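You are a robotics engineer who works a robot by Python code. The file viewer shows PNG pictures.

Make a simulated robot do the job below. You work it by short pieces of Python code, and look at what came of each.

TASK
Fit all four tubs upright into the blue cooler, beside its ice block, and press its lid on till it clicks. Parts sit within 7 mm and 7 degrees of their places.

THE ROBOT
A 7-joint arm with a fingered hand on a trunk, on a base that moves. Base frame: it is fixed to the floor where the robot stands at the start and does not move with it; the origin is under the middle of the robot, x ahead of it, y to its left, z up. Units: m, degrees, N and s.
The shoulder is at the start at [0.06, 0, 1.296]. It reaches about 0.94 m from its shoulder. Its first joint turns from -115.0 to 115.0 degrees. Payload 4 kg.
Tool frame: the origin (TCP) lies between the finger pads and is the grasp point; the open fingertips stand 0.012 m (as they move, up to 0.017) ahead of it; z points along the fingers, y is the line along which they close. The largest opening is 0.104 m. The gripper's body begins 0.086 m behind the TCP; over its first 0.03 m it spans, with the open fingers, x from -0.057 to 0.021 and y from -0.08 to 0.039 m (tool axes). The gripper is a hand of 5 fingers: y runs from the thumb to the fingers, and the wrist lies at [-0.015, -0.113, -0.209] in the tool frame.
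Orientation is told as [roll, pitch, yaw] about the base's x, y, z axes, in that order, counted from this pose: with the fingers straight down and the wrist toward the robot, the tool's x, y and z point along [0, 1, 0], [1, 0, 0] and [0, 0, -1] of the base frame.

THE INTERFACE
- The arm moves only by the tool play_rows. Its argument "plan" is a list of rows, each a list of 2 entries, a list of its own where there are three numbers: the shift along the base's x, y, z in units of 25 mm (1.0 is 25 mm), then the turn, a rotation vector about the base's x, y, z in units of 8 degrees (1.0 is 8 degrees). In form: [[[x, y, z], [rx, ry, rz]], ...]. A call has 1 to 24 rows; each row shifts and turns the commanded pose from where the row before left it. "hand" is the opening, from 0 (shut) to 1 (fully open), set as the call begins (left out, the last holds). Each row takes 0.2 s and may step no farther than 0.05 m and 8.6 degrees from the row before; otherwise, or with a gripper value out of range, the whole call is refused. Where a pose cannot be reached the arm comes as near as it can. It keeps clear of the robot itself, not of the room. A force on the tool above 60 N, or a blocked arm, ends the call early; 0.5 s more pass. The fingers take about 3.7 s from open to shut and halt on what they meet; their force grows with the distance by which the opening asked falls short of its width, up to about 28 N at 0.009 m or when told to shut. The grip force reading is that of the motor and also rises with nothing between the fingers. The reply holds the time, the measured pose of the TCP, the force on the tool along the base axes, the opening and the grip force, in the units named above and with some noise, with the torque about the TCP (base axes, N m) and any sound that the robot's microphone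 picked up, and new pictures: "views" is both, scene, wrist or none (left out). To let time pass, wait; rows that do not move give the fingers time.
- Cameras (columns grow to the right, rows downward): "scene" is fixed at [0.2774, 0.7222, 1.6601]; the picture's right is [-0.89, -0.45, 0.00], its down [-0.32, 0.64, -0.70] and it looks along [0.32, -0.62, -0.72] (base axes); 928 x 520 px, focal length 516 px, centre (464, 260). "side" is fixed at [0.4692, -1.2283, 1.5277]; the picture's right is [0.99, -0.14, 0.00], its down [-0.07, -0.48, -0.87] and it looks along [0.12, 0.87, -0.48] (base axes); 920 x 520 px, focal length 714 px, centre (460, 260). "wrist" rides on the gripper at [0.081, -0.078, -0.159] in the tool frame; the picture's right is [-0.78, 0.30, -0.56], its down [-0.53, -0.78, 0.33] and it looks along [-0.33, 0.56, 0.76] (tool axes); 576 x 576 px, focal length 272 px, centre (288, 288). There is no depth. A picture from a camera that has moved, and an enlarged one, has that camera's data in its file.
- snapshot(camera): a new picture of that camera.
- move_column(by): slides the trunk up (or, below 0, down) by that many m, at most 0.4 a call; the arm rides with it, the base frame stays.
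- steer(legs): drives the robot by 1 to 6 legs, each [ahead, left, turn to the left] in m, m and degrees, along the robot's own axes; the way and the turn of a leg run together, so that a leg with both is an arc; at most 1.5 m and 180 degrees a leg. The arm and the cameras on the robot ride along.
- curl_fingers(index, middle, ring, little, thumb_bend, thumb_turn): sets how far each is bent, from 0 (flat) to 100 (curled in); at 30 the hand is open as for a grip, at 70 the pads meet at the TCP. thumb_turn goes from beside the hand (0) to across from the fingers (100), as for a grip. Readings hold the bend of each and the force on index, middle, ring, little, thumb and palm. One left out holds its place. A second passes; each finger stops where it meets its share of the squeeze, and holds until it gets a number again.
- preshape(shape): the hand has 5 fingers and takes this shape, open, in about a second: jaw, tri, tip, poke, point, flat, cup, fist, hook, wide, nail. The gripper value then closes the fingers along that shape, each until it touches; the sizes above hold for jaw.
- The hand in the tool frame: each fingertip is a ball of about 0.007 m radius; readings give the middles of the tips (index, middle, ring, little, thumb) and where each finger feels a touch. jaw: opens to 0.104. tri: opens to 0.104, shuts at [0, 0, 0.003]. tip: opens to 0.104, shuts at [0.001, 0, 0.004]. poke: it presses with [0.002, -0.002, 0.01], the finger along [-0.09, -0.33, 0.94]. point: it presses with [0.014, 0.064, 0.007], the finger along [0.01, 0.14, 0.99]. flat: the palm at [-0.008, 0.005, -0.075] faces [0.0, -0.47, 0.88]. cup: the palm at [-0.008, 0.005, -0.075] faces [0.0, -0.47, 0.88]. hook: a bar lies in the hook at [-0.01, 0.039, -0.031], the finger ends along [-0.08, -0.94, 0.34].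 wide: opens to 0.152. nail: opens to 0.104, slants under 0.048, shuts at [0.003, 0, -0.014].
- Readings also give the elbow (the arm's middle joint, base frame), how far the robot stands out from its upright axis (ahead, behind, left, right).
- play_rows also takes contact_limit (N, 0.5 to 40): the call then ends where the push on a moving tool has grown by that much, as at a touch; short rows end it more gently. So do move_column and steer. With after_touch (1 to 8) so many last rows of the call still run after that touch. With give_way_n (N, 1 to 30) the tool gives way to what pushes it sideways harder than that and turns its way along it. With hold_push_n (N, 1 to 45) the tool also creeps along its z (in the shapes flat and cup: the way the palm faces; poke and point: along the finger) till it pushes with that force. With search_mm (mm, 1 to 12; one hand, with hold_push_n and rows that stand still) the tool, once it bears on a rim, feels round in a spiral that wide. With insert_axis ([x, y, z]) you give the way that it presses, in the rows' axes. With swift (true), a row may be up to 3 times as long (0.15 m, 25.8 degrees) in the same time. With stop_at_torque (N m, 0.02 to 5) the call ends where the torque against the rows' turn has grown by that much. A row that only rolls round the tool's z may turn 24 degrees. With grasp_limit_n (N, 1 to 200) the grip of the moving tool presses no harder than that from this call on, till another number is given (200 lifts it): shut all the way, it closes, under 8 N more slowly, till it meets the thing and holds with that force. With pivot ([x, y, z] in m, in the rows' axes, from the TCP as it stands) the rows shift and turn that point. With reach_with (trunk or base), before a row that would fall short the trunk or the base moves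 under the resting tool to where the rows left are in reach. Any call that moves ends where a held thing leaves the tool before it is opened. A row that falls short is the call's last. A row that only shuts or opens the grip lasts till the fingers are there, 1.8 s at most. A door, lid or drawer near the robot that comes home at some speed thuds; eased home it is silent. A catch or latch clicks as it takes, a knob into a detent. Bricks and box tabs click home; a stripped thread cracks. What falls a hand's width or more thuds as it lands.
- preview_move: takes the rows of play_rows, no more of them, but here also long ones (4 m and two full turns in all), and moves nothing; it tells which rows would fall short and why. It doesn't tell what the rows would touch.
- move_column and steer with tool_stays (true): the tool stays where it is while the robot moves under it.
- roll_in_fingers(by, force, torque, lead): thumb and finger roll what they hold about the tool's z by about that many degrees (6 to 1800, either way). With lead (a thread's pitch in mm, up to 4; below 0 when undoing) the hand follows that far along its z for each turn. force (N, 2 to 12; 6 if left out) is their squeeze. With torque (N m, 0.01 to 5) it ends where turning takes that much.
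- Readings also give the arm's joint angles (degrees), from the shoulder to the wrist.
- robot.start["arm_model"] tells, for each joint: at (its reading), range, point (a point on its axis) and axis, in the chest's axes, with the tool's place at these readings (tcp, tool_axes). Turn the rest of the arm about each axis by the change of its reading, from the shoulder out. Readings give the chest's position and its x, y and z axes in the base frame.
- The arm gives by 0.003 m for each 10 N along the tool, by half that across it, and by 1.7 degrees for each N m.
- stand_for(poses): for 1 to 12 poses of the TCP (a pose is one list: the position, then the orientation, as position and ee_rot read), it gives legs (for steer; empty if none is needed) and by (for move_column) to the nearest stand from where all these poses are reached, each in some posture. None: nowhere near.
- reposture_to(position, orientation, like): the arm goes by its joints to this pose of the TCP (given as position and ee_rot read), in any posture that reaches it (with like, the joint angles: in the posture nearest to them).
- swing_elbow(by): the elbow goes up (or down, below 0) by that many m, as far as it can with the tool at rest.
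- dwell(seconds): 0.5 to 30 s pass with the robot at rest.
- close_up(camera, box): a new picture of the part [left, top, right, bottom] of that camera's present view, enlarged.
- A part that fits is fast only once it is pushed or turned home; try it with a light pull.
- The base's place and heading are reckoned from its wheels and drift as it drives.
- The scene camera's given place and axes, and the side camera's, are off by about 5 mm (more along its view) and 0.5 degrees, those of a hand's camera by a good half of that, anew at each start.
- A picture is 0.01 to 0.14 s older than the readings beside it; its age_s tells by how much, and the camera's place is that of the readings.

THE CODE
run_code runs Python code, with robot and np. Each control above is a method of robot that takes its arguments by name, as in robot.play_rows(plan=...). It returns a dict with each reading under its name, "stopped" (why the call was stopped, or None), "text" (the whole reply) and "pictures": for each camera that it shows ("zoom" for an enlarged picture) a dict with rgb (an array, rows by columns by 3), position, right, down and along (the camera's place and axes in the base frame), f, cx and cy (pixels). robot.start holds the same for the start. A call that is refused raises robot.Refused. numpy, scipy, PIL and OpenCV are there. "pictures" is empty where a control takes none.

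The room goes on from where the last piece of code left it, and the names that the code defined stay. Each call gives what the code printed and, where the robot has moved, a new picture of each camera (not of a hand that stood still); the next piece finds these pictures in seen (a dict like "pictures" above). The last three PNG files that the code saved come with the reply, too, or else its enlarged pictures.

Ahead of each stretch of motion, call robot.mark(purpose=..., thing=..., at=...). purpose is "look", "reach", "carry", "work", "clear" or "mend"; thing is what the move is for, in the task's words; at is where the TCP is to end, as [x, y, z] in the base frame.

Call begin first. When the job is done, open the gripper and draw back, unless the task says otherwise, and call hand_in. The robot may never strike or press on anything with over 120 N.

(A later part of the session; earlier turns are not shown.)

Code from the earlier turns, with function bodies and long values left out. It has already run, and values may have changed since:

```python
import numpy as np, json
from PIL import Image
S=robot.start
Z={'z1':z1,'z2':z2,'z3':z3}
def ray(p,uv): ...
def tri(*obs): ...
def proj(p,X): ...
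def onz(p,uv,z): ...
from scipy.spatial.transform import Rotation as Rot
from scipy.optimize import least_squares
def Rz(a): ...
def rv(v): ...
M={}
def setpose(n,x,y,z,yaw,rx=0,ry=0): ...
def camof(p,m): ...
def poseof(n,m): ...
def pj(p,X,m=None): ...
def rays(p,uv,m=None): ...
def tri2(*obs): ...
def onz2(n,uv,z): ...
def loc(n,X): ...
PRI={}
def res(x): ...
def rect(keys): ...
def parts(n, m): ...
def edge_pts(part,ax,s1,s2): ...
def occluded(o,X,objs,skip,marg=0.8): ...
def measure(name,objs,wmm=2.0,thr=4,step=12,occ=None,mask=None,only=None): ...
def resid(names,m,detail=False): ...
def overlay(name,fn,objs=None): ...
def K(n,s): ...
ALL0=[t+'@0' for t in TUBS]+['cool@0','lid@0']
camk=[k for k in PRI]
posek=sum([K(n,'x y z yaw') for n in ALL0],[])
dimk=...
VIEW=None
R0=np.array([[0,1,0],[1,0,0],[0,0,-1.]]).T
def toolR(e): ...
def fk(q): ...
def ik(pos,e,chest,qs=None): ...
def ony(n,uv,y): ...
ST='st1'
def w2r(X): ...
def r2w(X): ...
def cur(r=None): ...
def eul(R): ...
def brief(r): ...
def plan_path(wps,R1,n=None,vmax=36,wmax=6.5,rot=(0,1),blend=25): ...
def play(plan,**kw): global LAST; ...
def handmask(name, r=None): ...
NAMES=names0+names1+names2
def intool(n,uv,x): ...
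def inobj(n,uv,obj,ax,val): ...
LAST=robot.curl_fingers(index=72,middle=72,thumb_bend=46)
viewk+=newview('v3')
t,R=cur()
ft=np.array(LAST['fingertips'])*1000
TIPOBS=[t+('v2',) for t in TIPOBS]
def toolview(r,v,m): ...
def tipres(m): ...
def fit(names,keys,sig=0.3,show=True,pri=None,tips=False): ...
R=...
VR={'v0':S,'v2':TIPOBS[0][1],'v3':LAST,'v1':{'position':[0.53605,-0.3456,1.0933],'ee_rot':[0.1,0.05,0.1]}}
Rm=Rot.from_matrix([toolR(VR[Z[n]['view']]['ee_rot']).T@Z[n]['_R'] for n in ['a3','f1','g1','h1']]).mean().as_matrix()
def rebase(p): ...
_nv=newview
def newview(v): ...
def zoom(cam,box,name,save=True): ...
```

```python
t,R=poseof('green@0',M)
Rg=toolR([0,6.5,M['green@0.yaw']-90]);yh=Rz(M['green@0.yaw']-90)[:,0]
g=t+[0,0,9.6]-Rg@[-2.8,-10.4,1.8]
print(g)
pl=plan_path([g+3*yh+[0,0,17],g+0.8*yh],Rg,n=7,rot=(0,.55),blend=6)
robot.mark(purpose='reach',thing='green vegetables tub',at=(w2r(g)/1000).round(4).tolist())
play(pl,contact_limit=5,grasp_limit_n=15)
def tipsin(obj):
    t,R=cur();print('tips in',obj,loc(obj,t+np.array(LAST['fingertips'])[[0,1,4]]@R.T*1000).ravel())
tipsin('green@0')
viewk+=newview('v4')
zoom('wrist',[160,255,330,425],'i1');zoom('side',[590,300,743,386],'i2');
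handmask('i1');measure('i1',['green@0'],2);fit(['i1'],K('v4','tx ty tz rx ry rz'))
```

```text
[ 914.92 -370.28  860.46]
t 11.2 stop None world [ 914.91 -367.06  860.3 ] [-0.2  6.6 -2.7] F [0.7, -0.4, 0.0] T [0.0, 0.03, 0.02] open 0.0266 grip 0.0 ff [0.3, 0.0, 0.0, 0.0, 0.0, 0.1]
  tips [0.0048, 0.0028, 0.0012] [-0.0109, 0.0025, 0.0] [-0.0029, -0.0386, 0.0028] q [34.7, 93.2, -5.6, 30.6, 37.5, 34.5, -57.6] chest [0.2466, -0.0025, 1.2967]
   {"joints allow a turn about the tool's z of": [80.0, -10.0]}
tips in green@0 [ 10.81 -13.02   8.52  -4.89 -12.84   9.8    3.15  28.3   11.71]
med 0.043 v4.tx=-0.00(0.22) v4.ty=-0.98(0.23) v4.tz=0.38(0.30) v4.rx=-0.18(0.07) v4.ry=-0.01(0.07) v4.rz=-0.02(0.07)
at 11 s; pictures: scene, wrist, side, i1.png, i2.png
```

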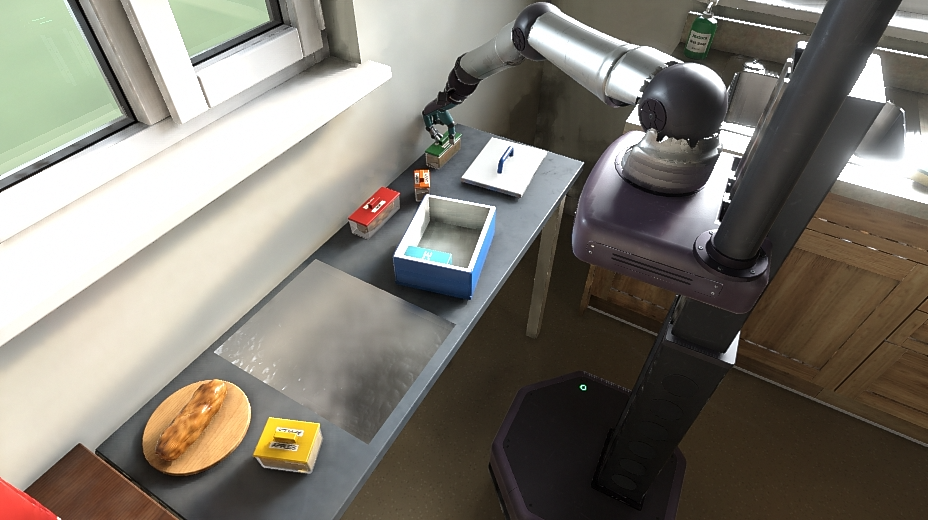

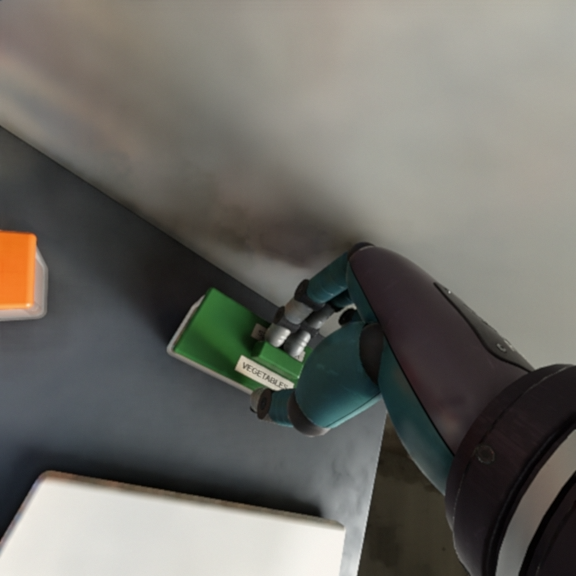

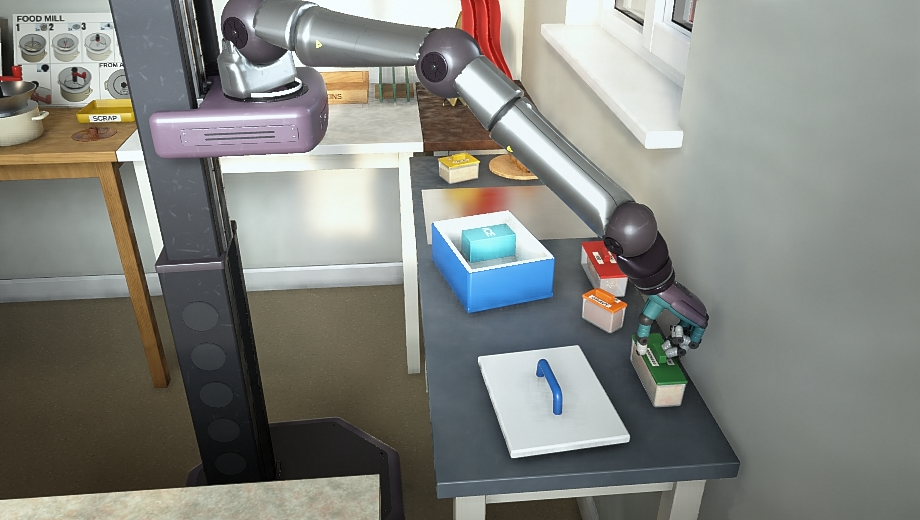

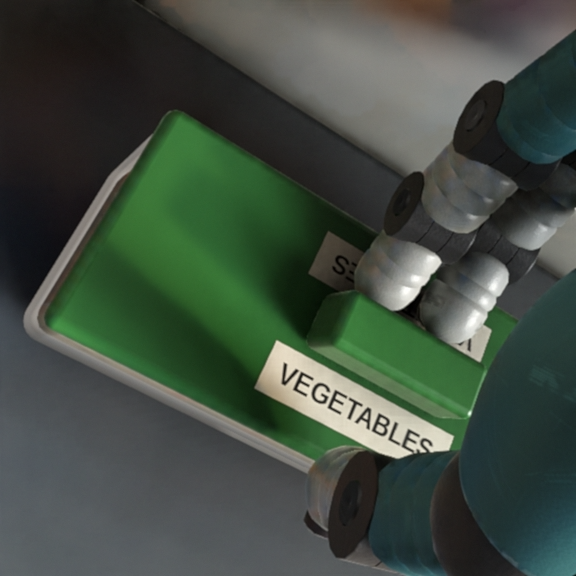

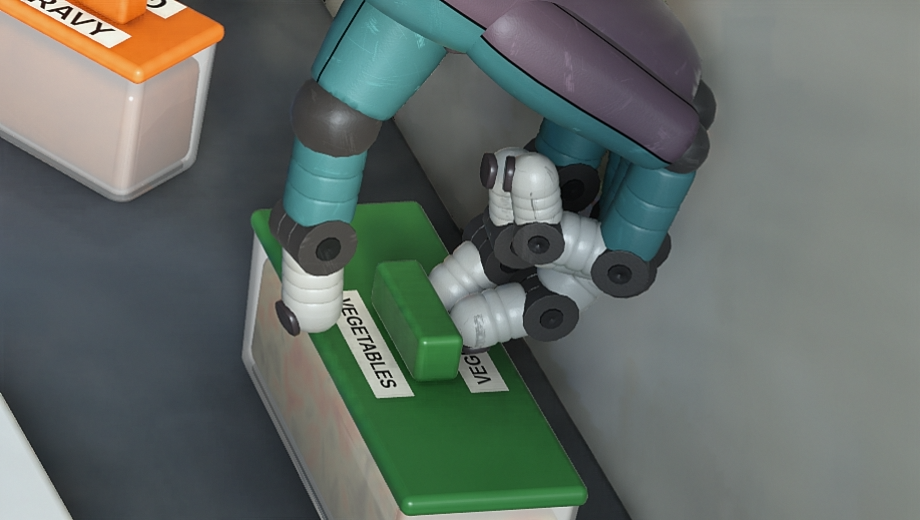

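```python
LAST=robot.curl_fingers(index=75,middle=75,thumb_bend=63);brief(LAST);print(LAST['bend']);tipsin('green@0')
def clone(a,b):
    for k in 'x y z yaw rx ry'.split(): M[b+'.'+k]=M[a+'.'+k]
def setR(n,t,R):
    z=R[:,2];ax=np.cross([0,0,1],z);s=np.linalg.norm(ax);w=ax/(s+1e-12)*np.degrees(np.arcsin(s));Q=rv(w).T@R
    setpose(n,*[float(v) for v in t],float(np.degrees(np.arctan2(Q[1,0],Q[0,0]))),float(w[0]),float(w[1]))
def boxat(cam,X,size=None):
    c=pj(Z[cam+'0'],X);w=size or 154;h=w*0.56
    return [c[0]-w/2,c[1]-h/2,c[0]+w/2,c[1]+h/2]
P6='x y z yaw rx ry'
viewk+=newview('v5');clone('green@0','green@1')
zoom('wrist',[160,255,330,425],'j1',0);X=poseof('green@1',M)[0];zoom('side',boxat('side',X),'j2',0);zoom('scene',boxat('scene',X),'j3',0)
for w in (3,1.2):
    for n in ['j1','j2','j3']: handmask(n);measure(n,['green@1'],w)
    fit(['j1','j2','j3'],K('v5','tx ty tz rx ry rz')+K('green@1',P6),sig=w/4)
overlay('j1','o1.png');overlay('j2','o2.png');
```

```text
t 12.5 stop None world [ 914.41 -367.56  860.  ] [-0.2  6.7 -2.6] F [-1.3, -0.4, 1.1] T [0.0, 0.03, 0.03] open 0.0079 grip 11.9 ff [5.3, 6.3, 0.1, 0.0, 11.8, 0.0]
  tips [0.0058, 0.0002, -0.0006] [-0.0081, 0.0, -0.0038] [0.0001, -0.0224, 0.0038] q [34.7, 93.3, -5.7, 30.4, 37.5, 34.7, -57.6] chest [0.2465, -0.0025, 1.2967]
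   {'mean force': [-0.26, -0.25, 0.15], 'touch': [[0.0065, -0.0046, -0.0007], [-0.0057, -0.0047, 0.0011], None, None, [-0.0006, -0.017, 0.0042]]}
[73.0, 74.0, 95.0, 96.0, 62.0, 100.0]
tips in green@0 [ 11.29 -10.16  10.3   -2.6  -10.35  13.55   5.57  12.79   8.59]
med 0.076 v5.tx=0.04(0.27) v5.ty=-0.57(0.29) v5.tz=0.16(0.34) v5.rx=-0.10(0.07) v5.ry=-0.01(0.07) v5.rz=-0.02(0.08) green@1.x=903.01(0.19) green@1.y=-371.69(0.28) green@1.z=850.18(0.21) green@1.yaw=85.46(0.34) green@1.rx=0.08(0.29) green@1.ry=0.17(0.58)
med 0.047 v5.tx=-0.04(0.23) v5.ty=-0.91(0.24) v5.tz=0.20(0.30) v5.rx=-0.16(0.07) v5.ry=-0.00(0.07) v5.rz=-0.02(0.07) green@1.x=902.89(0.08) green@1.y=-372.02(0.11) green@1.z=850.25(0.08) green@1.yaw=85.38(0.14) green@1.rx=-0.08(0.10) green@1.ry=-0.06(0.23)
at 13 s; pictures: scene, wrist, side, o1.png, o2.png
```

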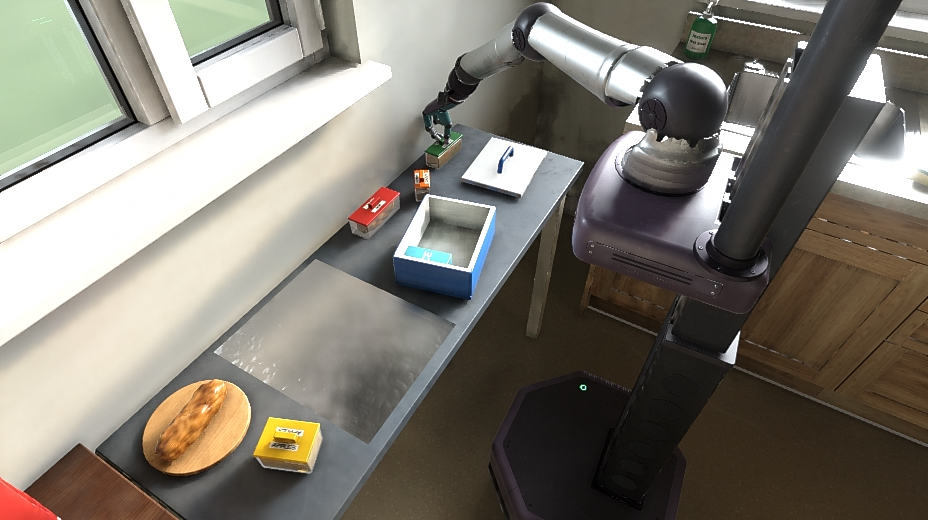

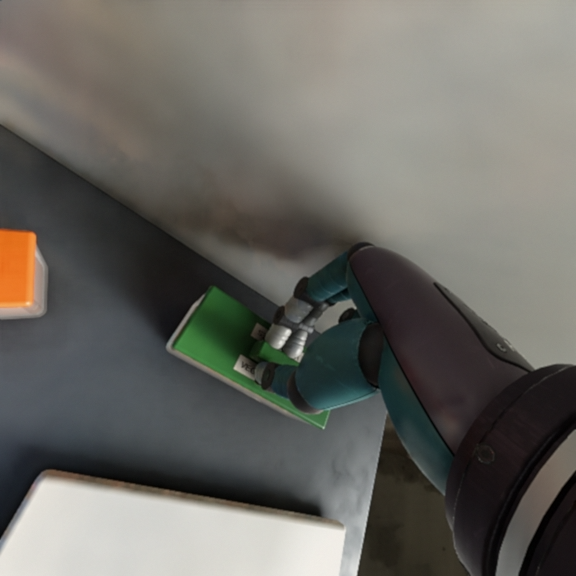

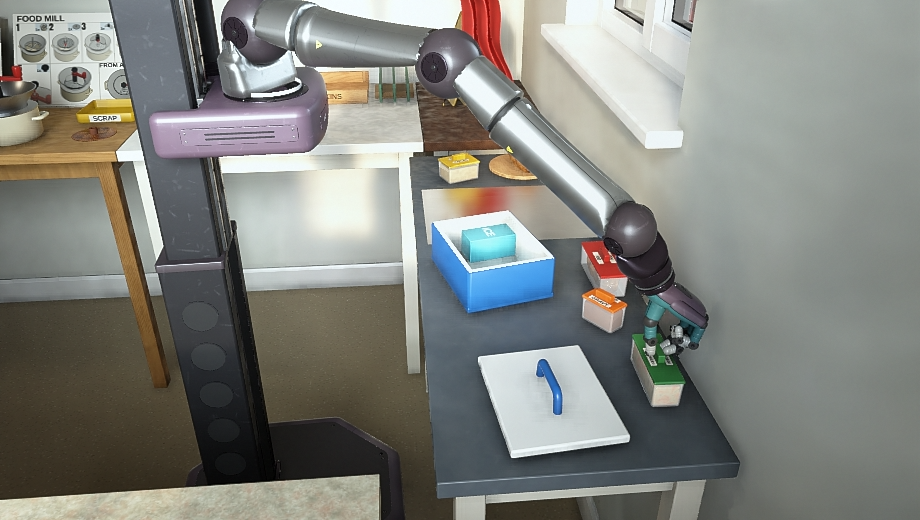

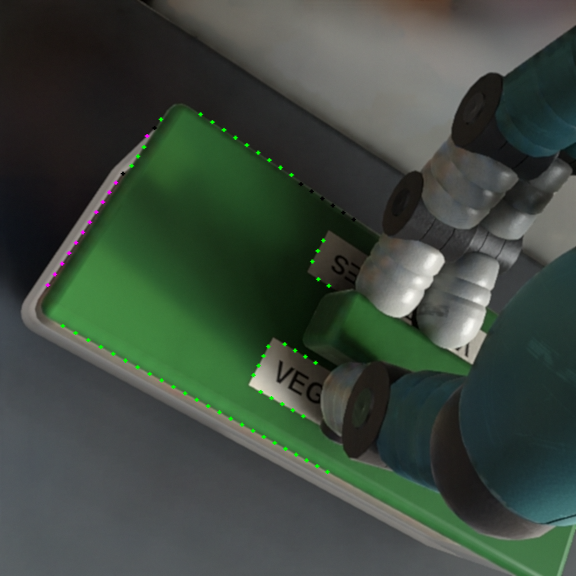

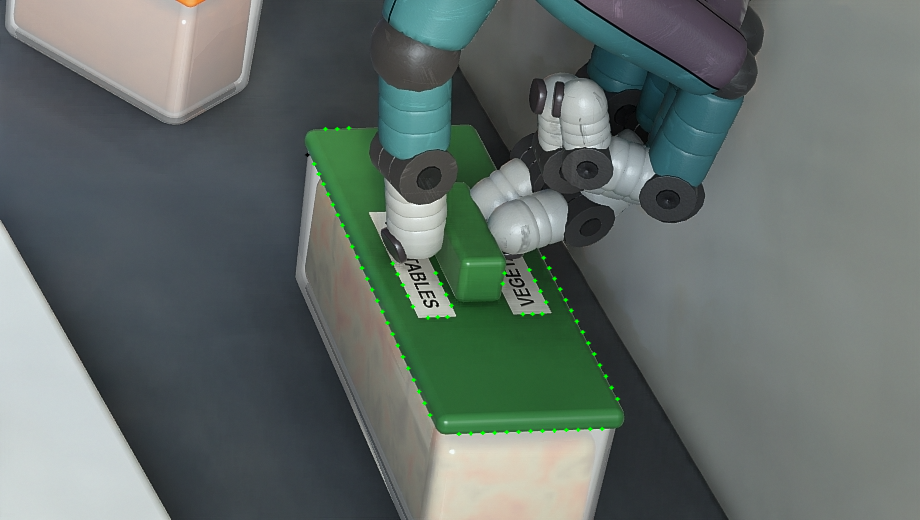

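```python
tc,Rc_=poseof('cool@0',M)
robot.mark(purpose='carry',thing='green vegetables tub',at=(w2r(tc+Rc_@[-39,38,-13])/1000).round(4).tolist())
p,R=cur()
play(plan_path([p+[-4,0,30]],None,n=4))
CNT=[5];STATIC=['cool@0']
HELD={}
def inhand(obj,v=None):
    t,R=toolview(VR[v or VIEW],v or VIEW,M);to,Ro=poseof(obj,M);HELD['t']=(to-t)@R;HELD['R']=R.T@Ro
    print('in hand',HELD['t'],Rot.from_matrix(R0@HELD['R']).as_euler('zyx',degrees=True))
def track(kind,static=(),wb=([150,245,350,445],),ws=(4,2,1.2),show=True):
    CNT[0]+=1;k=CNT[0];v=f'v{k}';newview(v);obj=f'{kind}@{k}'
    t,R=cur();setR(obj,t+R@HELD['t'],R@HELD['R']);X=poseof(obj,M)[0];ns=[]
    for i,b in enumerate(wb): zoom('wrist',b,f'w{k}_{i}',0);ns.append(f'w{k}_{i}')
    for c in ('side','scene'): zoom(c,boxat(c,X-[0,0,15]),f'{c}{k}',0);ns.append(f'{c}{k}')
    for w in ws:
        for n in ns: handmask(n);measure(n,[obj]+list(static),w)
        fit(ns,K(v,'tx ty tz rx ry rz')+K(obj,P6),sig=w/4,show=(w==ws[-1]),pri={v+'.'+a:(0,1.) for a in('tx','ty','tz')})
    inhand(obj)
    if show:
        Image.fromarray(np.hstack([overlay(n,None) for n in ns[:len(wb)][:2]])).save('o1.png');overlay(ns[-2],'o2.png');overlay(ns[-1],'o3.png')
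    return obj,ns
inhand('green@1')
obj,ns=track('green')
```

```text
t 13.8 stop None world [ 911.11 -368.27  891.2 ] [-0.2  6.5 -2.7] F [-0.3, 0.8, -2.2] T [0.03, 0.0, 0.01] open 0.0072 grip 13.0 ff [7.4, 5.0, 0.0, 0.1, 11.9, 0.0]
  tips [0.0039, -0.0031, -0.0028] [-0.0092, -0.0018, -0.0065] [-0.0004, -0.0244, 0.0048] q [35.0, 87.4, -4.7, 37.4, 37.5, 33.8, -59.0] chest [0.2468, -0.0026, 1.2967]
   {'touch': [[0.0041, -0.0057, -0.0019], [-0.0053, -0.0073, -0.0007], None, None, [0.0006, -0.0191, 0.0011]], "joints allow a turn about the tool's z of": [90.0, -20.0]}
in hand [ -3.52 -10.02  11.46] [88.01 -6.76  0.28]
med 0.034 v6.tx=-0.28(0.30) v6.ty=-0.66(0.31) v6.tz=0.07(0.49) v6.rx=-0.01(0.08) v6.ry=0.00(0.08) v6.rz=-0.01(0.08) green@6.x=898.59(0.08) green@6.y=-372.27(0.11) green@6.z=881.38(0.08) green@6.yaw=83.28(0.13) green@6.rx=1.25(0.12) green@6.ry=-7.98(0.25)
in hand [ -3.83 -10.84  11.23] [ 86.29 -14.41   1.89]
at 14 s; pictures: scene, wrist, side, o1.png, o2.png, o3.png
```

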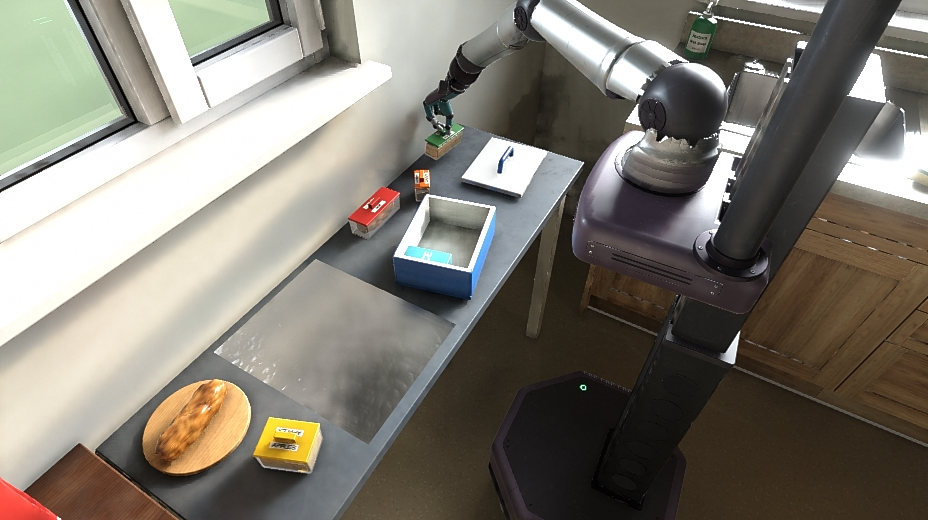

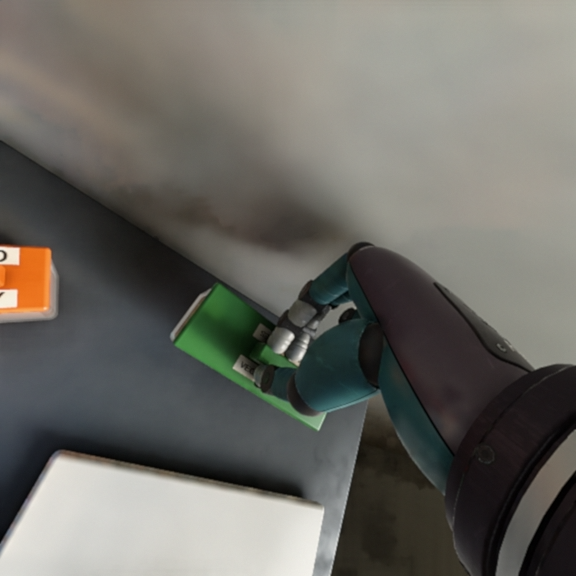

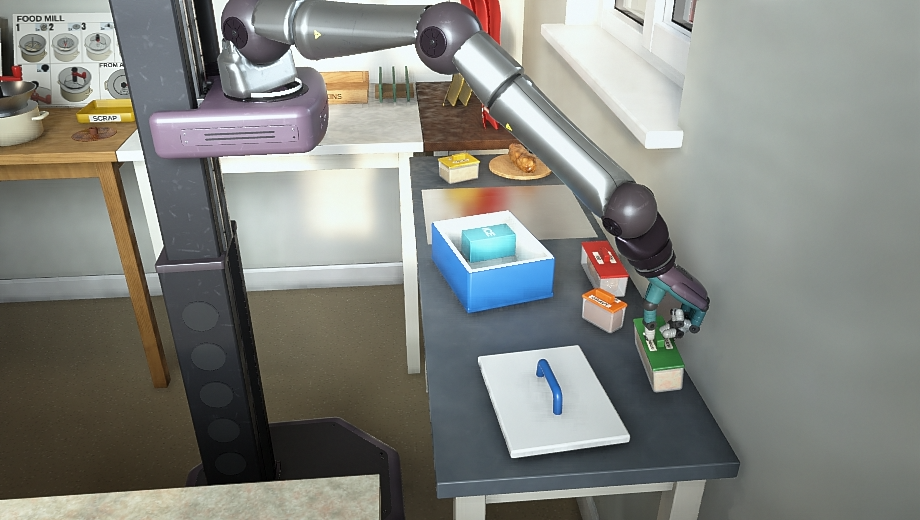

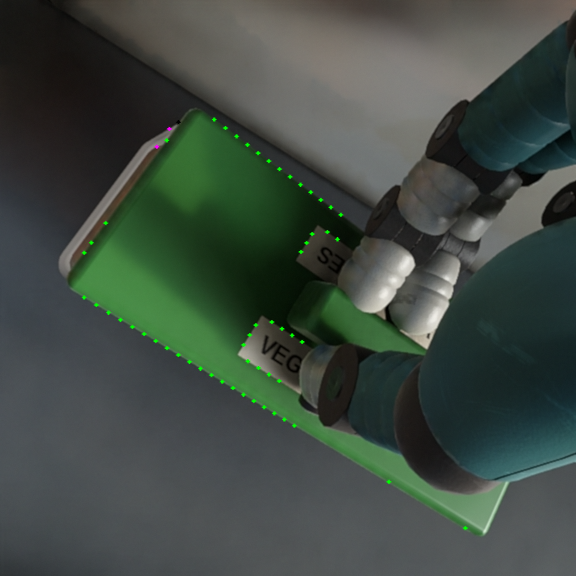

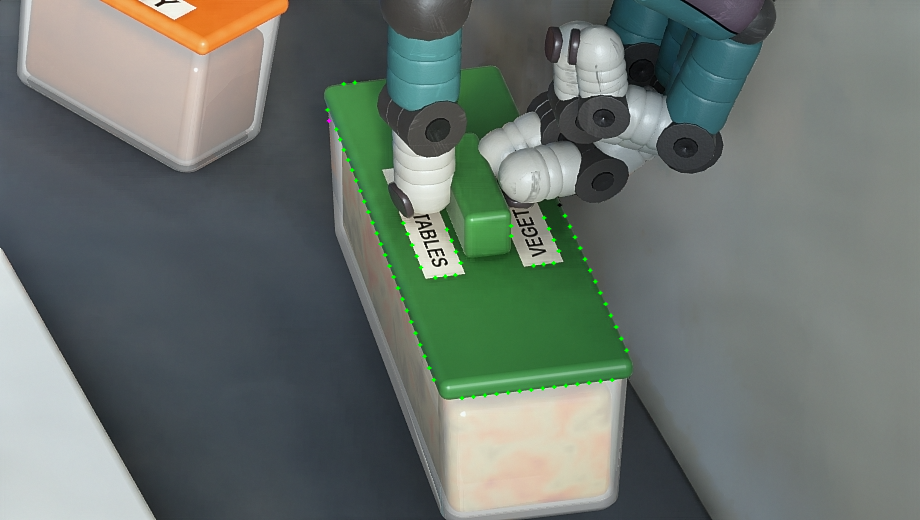

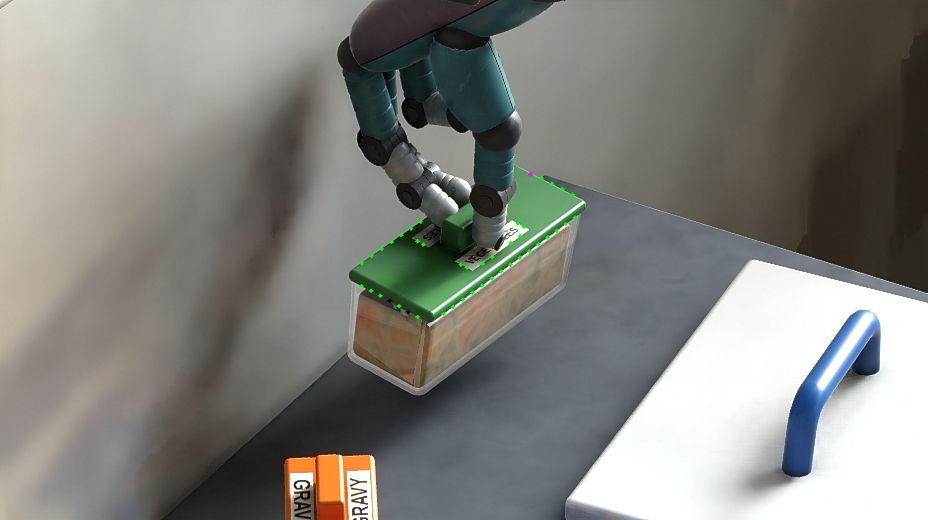

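```python
print(LAST['bend'])
def touchin():
    for nm,tt in zip('imrlt',LAST.get('touch',[])):
        if tt: print(' touch',nm,(np.array(tt)*1000-HELD['t'])@HELD['R'])
    print(' tips',((np.array(LAST['fingertips'])[[0,1,4]]*1000-HELD['t'])@HELD['R']).ravel())
touchin()
r=robot.snapshot(camera='wrist');print(r.keys());print(r['text'])
obj,ns=track('green',show=False)
```

```text
[75.0, 75.0, 95.0, 96.0, 61.0, 100.0]
 touch i [ 8.86 -7.62 11.18]
 touch m [-0.66 -6.46 10.71]
 touch t [ 4.39  5.81 11.72]
 tips [  8.87 -10.37  11.41  -3.92 -13.49  15.08   2.88  11.77   9.49]
dict_keys(['stopped', 'text', 'taken', 'pictures'])
taken
med 0.031 v7.tx=-0.27(0.30) v7.ty=-0.64(0.31) v7.tz=0.08(0.49) v7.rx=-0.01(0.08) v7.ry=0.00(0.08) v7.rz=-0.01(0.08) green@7.x=898.60(0.08) green@7.y=-372.25(0.11) green@7.z=881.37(0.08) green@7.yaw=83.28(0.13) green@7.rx=1.26(0.12) green@7.ry=-7.96(0.25)
in hand [ -3.83 -10.84  11.23] [ 86.29 -14.39   1.89]
at 14 s; pictures: 062_zoom.png, 063_zoom.png, 064_zoom.png
```

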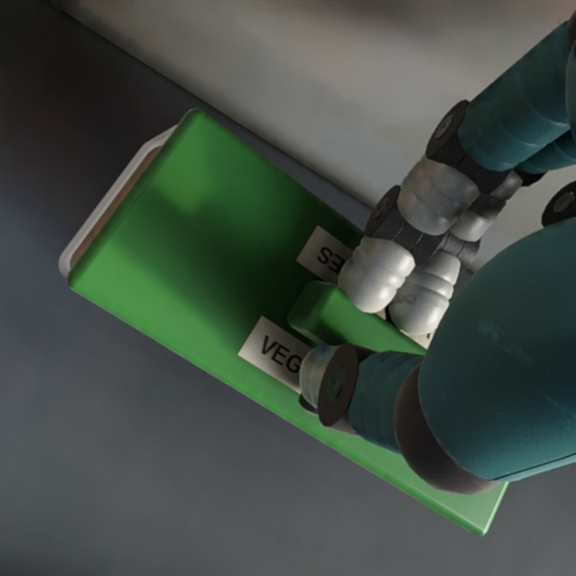

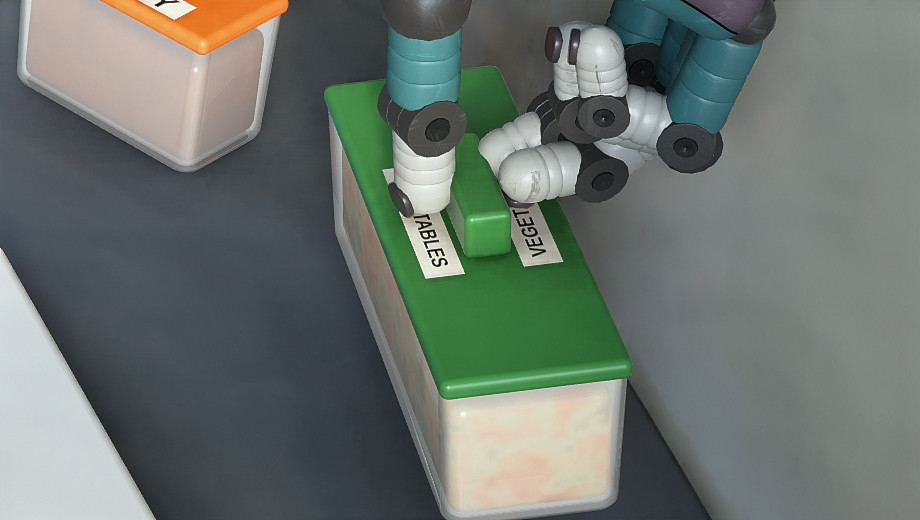

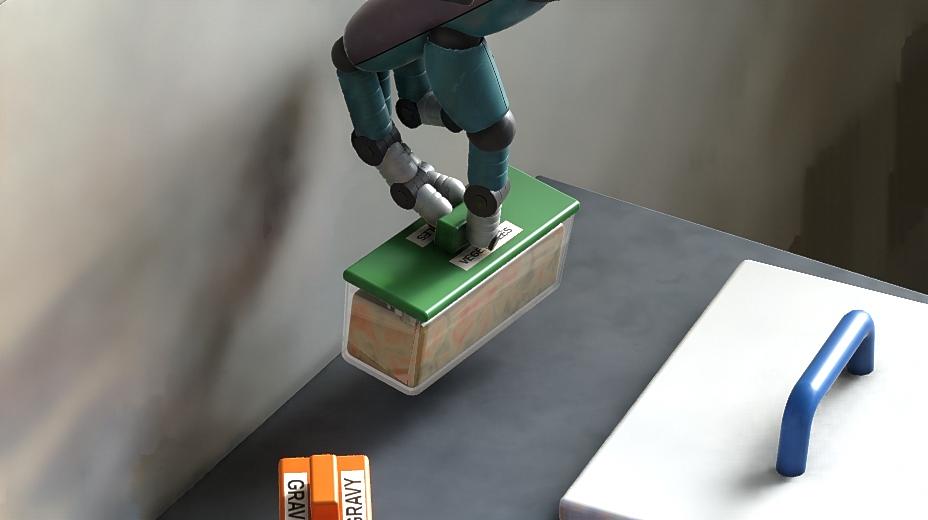

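```python
COOL='cool@0'
def toolfor(u,v,z,yaw):
    tc,Rc=poseof(COOL,M);to=tc+Rc@[u,v,z];Ro=Rc@Rz(yaw);R=Ro@HELD['R'].T
    return to-R@HELD['t'],R
def report(obj):
    k=obj.split('@')[0];t,R=poseof(obj,M);a,b=M[k+'.a'],M[k+'.b']
    print(obj,'in cooler',loc(COOL,t),'yaw',round(M[obj+'.yaw']-M[COOL+'.yaw'],2),'tilt',round(M[obj+'.rx'],2),round(M[obj+'.ry'],2))
    for z in(0,-51.5):
        c=loc(COOL,t+np.array([[sa*a,sb*b,z] for sa in(-1,1) for sb in(-1,1)])@R.T);print('  z',z,'min',c.min(0),'max',c.max(0))
g,Rg=toolfor(-50.2,35.0,60,90);print(g,eul(Rg))
p,R=cur()
pl=plan_path([p+[-45,35,70],g+[25,-45,14],g],Rg,vmax=28)
print(len(pl),robot.preview_move(plan=pl)['text'])
play(pl)
obj,ns=track('green',[COOL],wb=([150,245,350,445],[60,120,420,480]));touchin();report(obj)
```

```text
[653.09  18.73 957.56] [-1.89 14.39 15.21]
21 every row is in reach
fingertips at the last pose, as now bent (base frame): [[0.647, 0.019, 0.961], [0.652, 0.007, 0.964], [0.663, -0.005, 1.013], [0.667, -0.016, 1.02], [0.627, 0.009, 0.959]]
t 19.1 stop None world [653.44  17.42 955.5 ] [-1.8 14.9 15. ] F [-0.1, -0.6, -2.6] T [0.03, -0.07, 0.03] open 0.0073 grip 10.1 ff [6.9, 3.1, 0.0, 0.0, 10.0, 0.0]
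  tips [0.0033, -0.0004, -0.0013] [-0.0105, -0.0018, -0.0047] [0.001, -0.0216, 0.0048] q [30.1, 52.8, 30.4, 127.0, 41.2, -22.1, -72.4] chest [0.2462, -0.0014, 1.2962]
   {'touch': [[0.0035, -0.0045, -0.0007], [-0.0137, -0.0082, 0.0005], None, None, [-0.0002, -0.017, 0.0017]], "joints allow a turn about the tool's z of": [350.0, -220.0]}
med 0.047 v8.tx=-0.60(0.23) v8.ty=0.71(0.24) v8.tz=1.91(0.26) v8.rx=-0.02(0.05) v8.ry=0.03(0.05) v8.rz=-0.01(0.05) green@8.x=641.78(0.07) green@8.y=11.14(0.10) green@8.z=948.68(0.09) green@8.yaw=95.24(0.10) green@8.rx=0.56(0.10) green@8.ry=2.39(0.25)
in hand [-3.48 -9.7  11.74] [ 80.54 -12.76   3.01]
 touch i [ 8.79 -6.38 10.61]
 touch m [-8.82 -5.59 11.14]
 touch t [ 2.93  5.5  11.23]
 tips [  9.3  -10.49  10.3   -4.19 -12.27  14.63   3.1   10.78   9.16]
green@8 in cooler [-49.84  34.86  59.17] yaw 83.74 tilt 0.56 2.39
  z 0 min [-80.8  -31.57  57.32] max [-18.89 101.29  61.03]
  z -51.5 min [-82.8  -30.64   5.87] max [-20.89 102.21   9.57]
at 19 s; pictures: scene, wrist, side, o1.png, o2.png, o3.png
```

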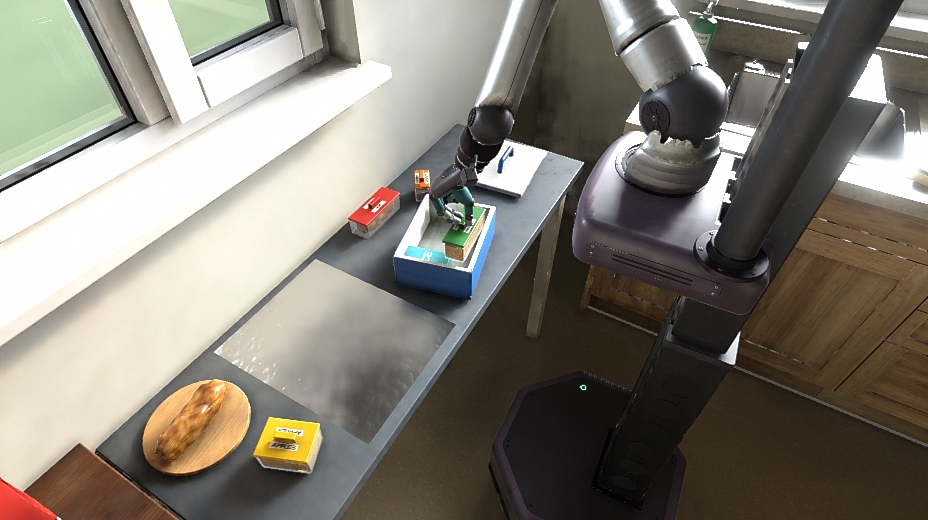

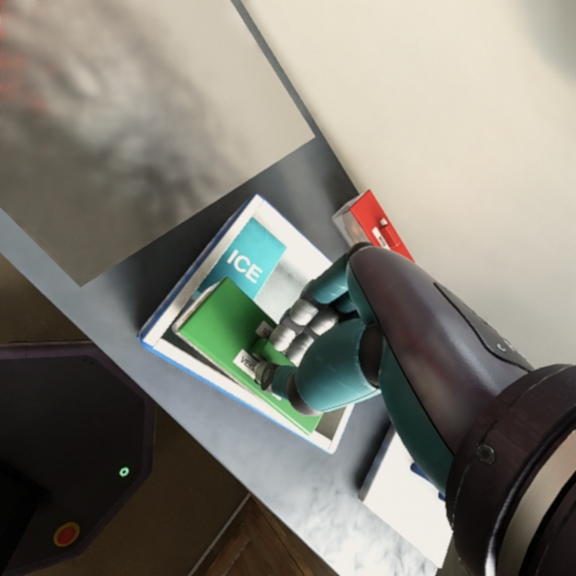

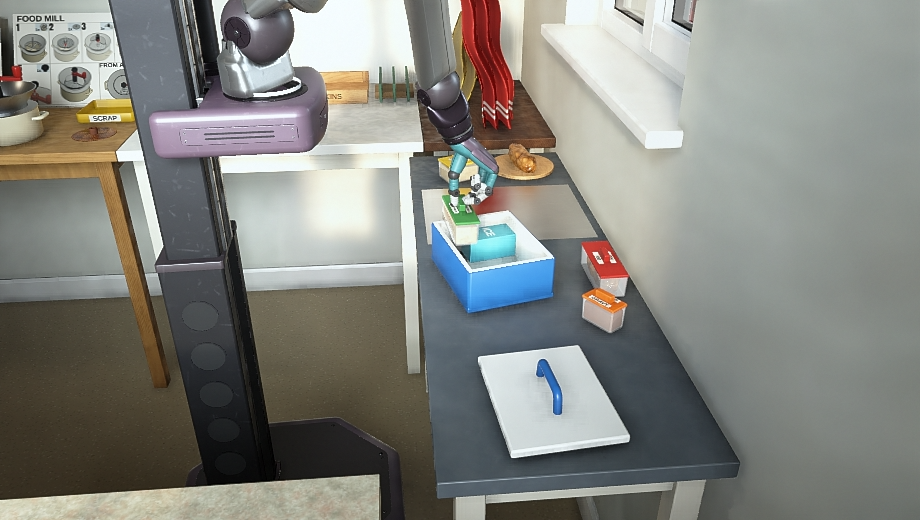

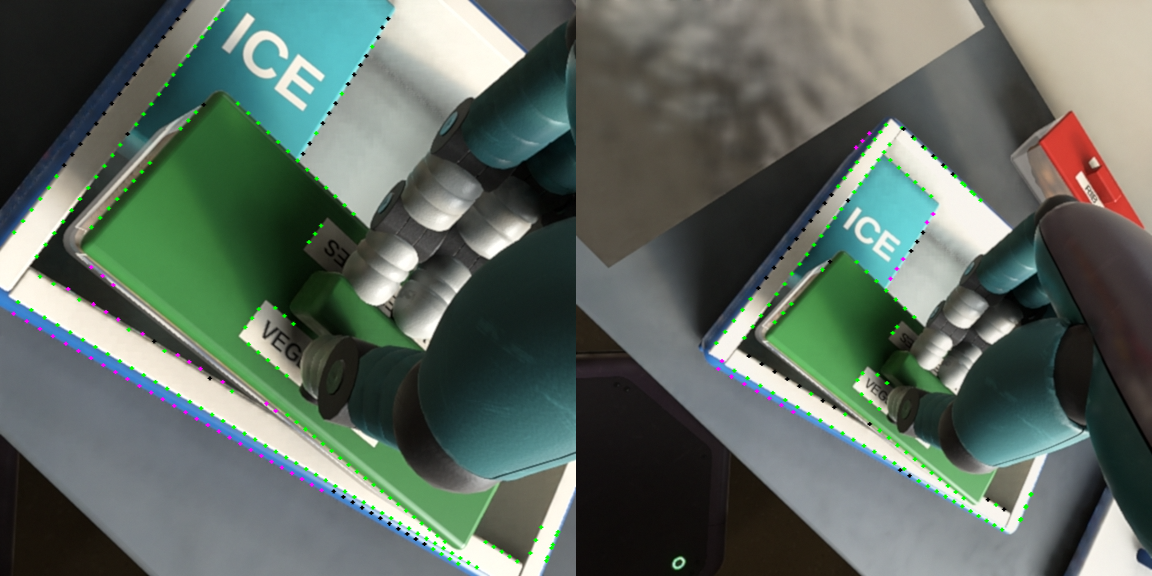

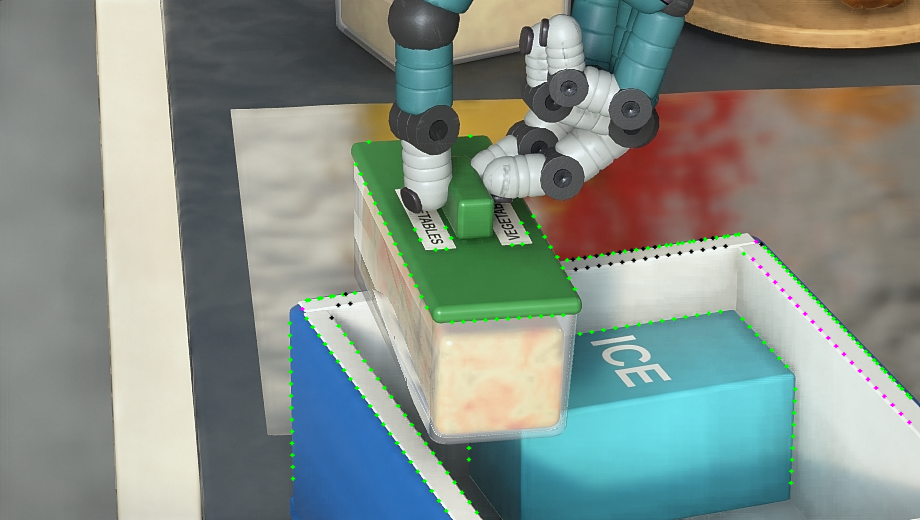

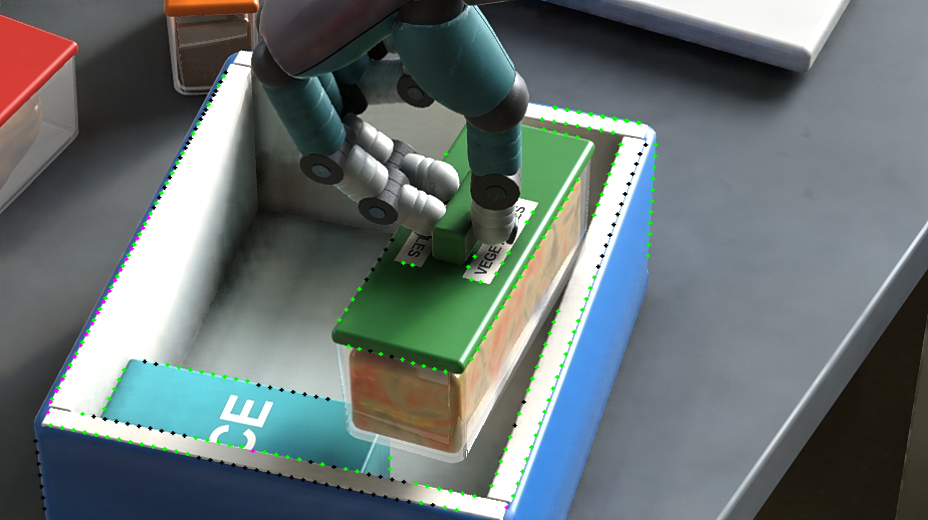

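```python
def vpath(wps,R1,**kw):
    # path measured from the tool pose that the cameras found
    tv,Rv=toolview(VR[VIEW],VIEW,M);p,R=cur()
    return plan_path([np.array(w)-tv+p for w in wps],None if R1 is None else R1@Rv.T@R,**kw)
g1,Rg=toolfor(-46.5,31.5,57,90);g2,_=toolfor(-48.0,32.5,33,90)
play(vpath([g1,g2],Rg,n=8,rot=(0,.22),blend=3),contact_limit=4)
obj,ns=track('green',[COOL],wb=([150,245,350,445],[60,120,420,480]));touchin();report(obj)
```

```text
t 21.0 stop None world [652.64  17.31 931.3 ] [-3.  12.4 21. ] F [0.0, -0.3, -3.0] T [0.03, -0.03, 0.01] open 0.0073 grip 10.0 ff [7.0, 3.0, 0.1, 0.1, 9.9, 0.1]
  tips [0.0032, 0.0006, -0.0016] [-0.0105, -0.0018, -0.0047] [0.001, -0.0216, 0.0048] q [33.8, 59.9, 32.0, 126.4, 29.6, -26.6, -72.9] chest [0.2462, -0.0015, 1.2962]
   {'touch': [[0.004, -0.0047, -0.0002], [-0.0149, -0.0086, 0.0003], None, None, [0.0005, -0.0166, 0.0002]], "joints allow a turn about the tool's z of": [360.0, -210.0]}
med 0.052 v9.tx=0.57(0.24) v9.ty=0.23(0.25) v9.tz=1.00(0.28) v9.rx=0.03(0.06) v9.ry=-0.01(0.06) v9.rz=-0.03(0.06) green@9.x=643.42(0.08) green@9.y=9.73(0.13) green@9.z=923.21(0.09) green@9.yaw=101.39(0.12) green@9.rx=0.16(0.16) green@9.ry=-0.27(0.26)
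in hand [-3.26 -9.73 11.6 ] [ 80.42 -12.69   3.02]
 touch i [ 8.99 -6.   10.02]
 touch m [-10.26  -5.5   11.36]
 touch t [ 3.59  4.91 12.42]
 tips [  9.19 -11.53  10.26  -4.39 -12.3   14.51   2.86  10.76   9.01]
green@9 in cooler [-48.51  33.15  33.7 ] yaw 89.89 tilt 0.16 -0.27
  z 0 min [-72.73 -31.09  33.46] max [-24.29  97.4   33.94]
  z -51.5 min [-72.46 -31.   -18.04] max [-24.03  97.49 -17.56]
at 21 s; pictures: scene, wrist, side, o1.png, o2.png, o3.png
```

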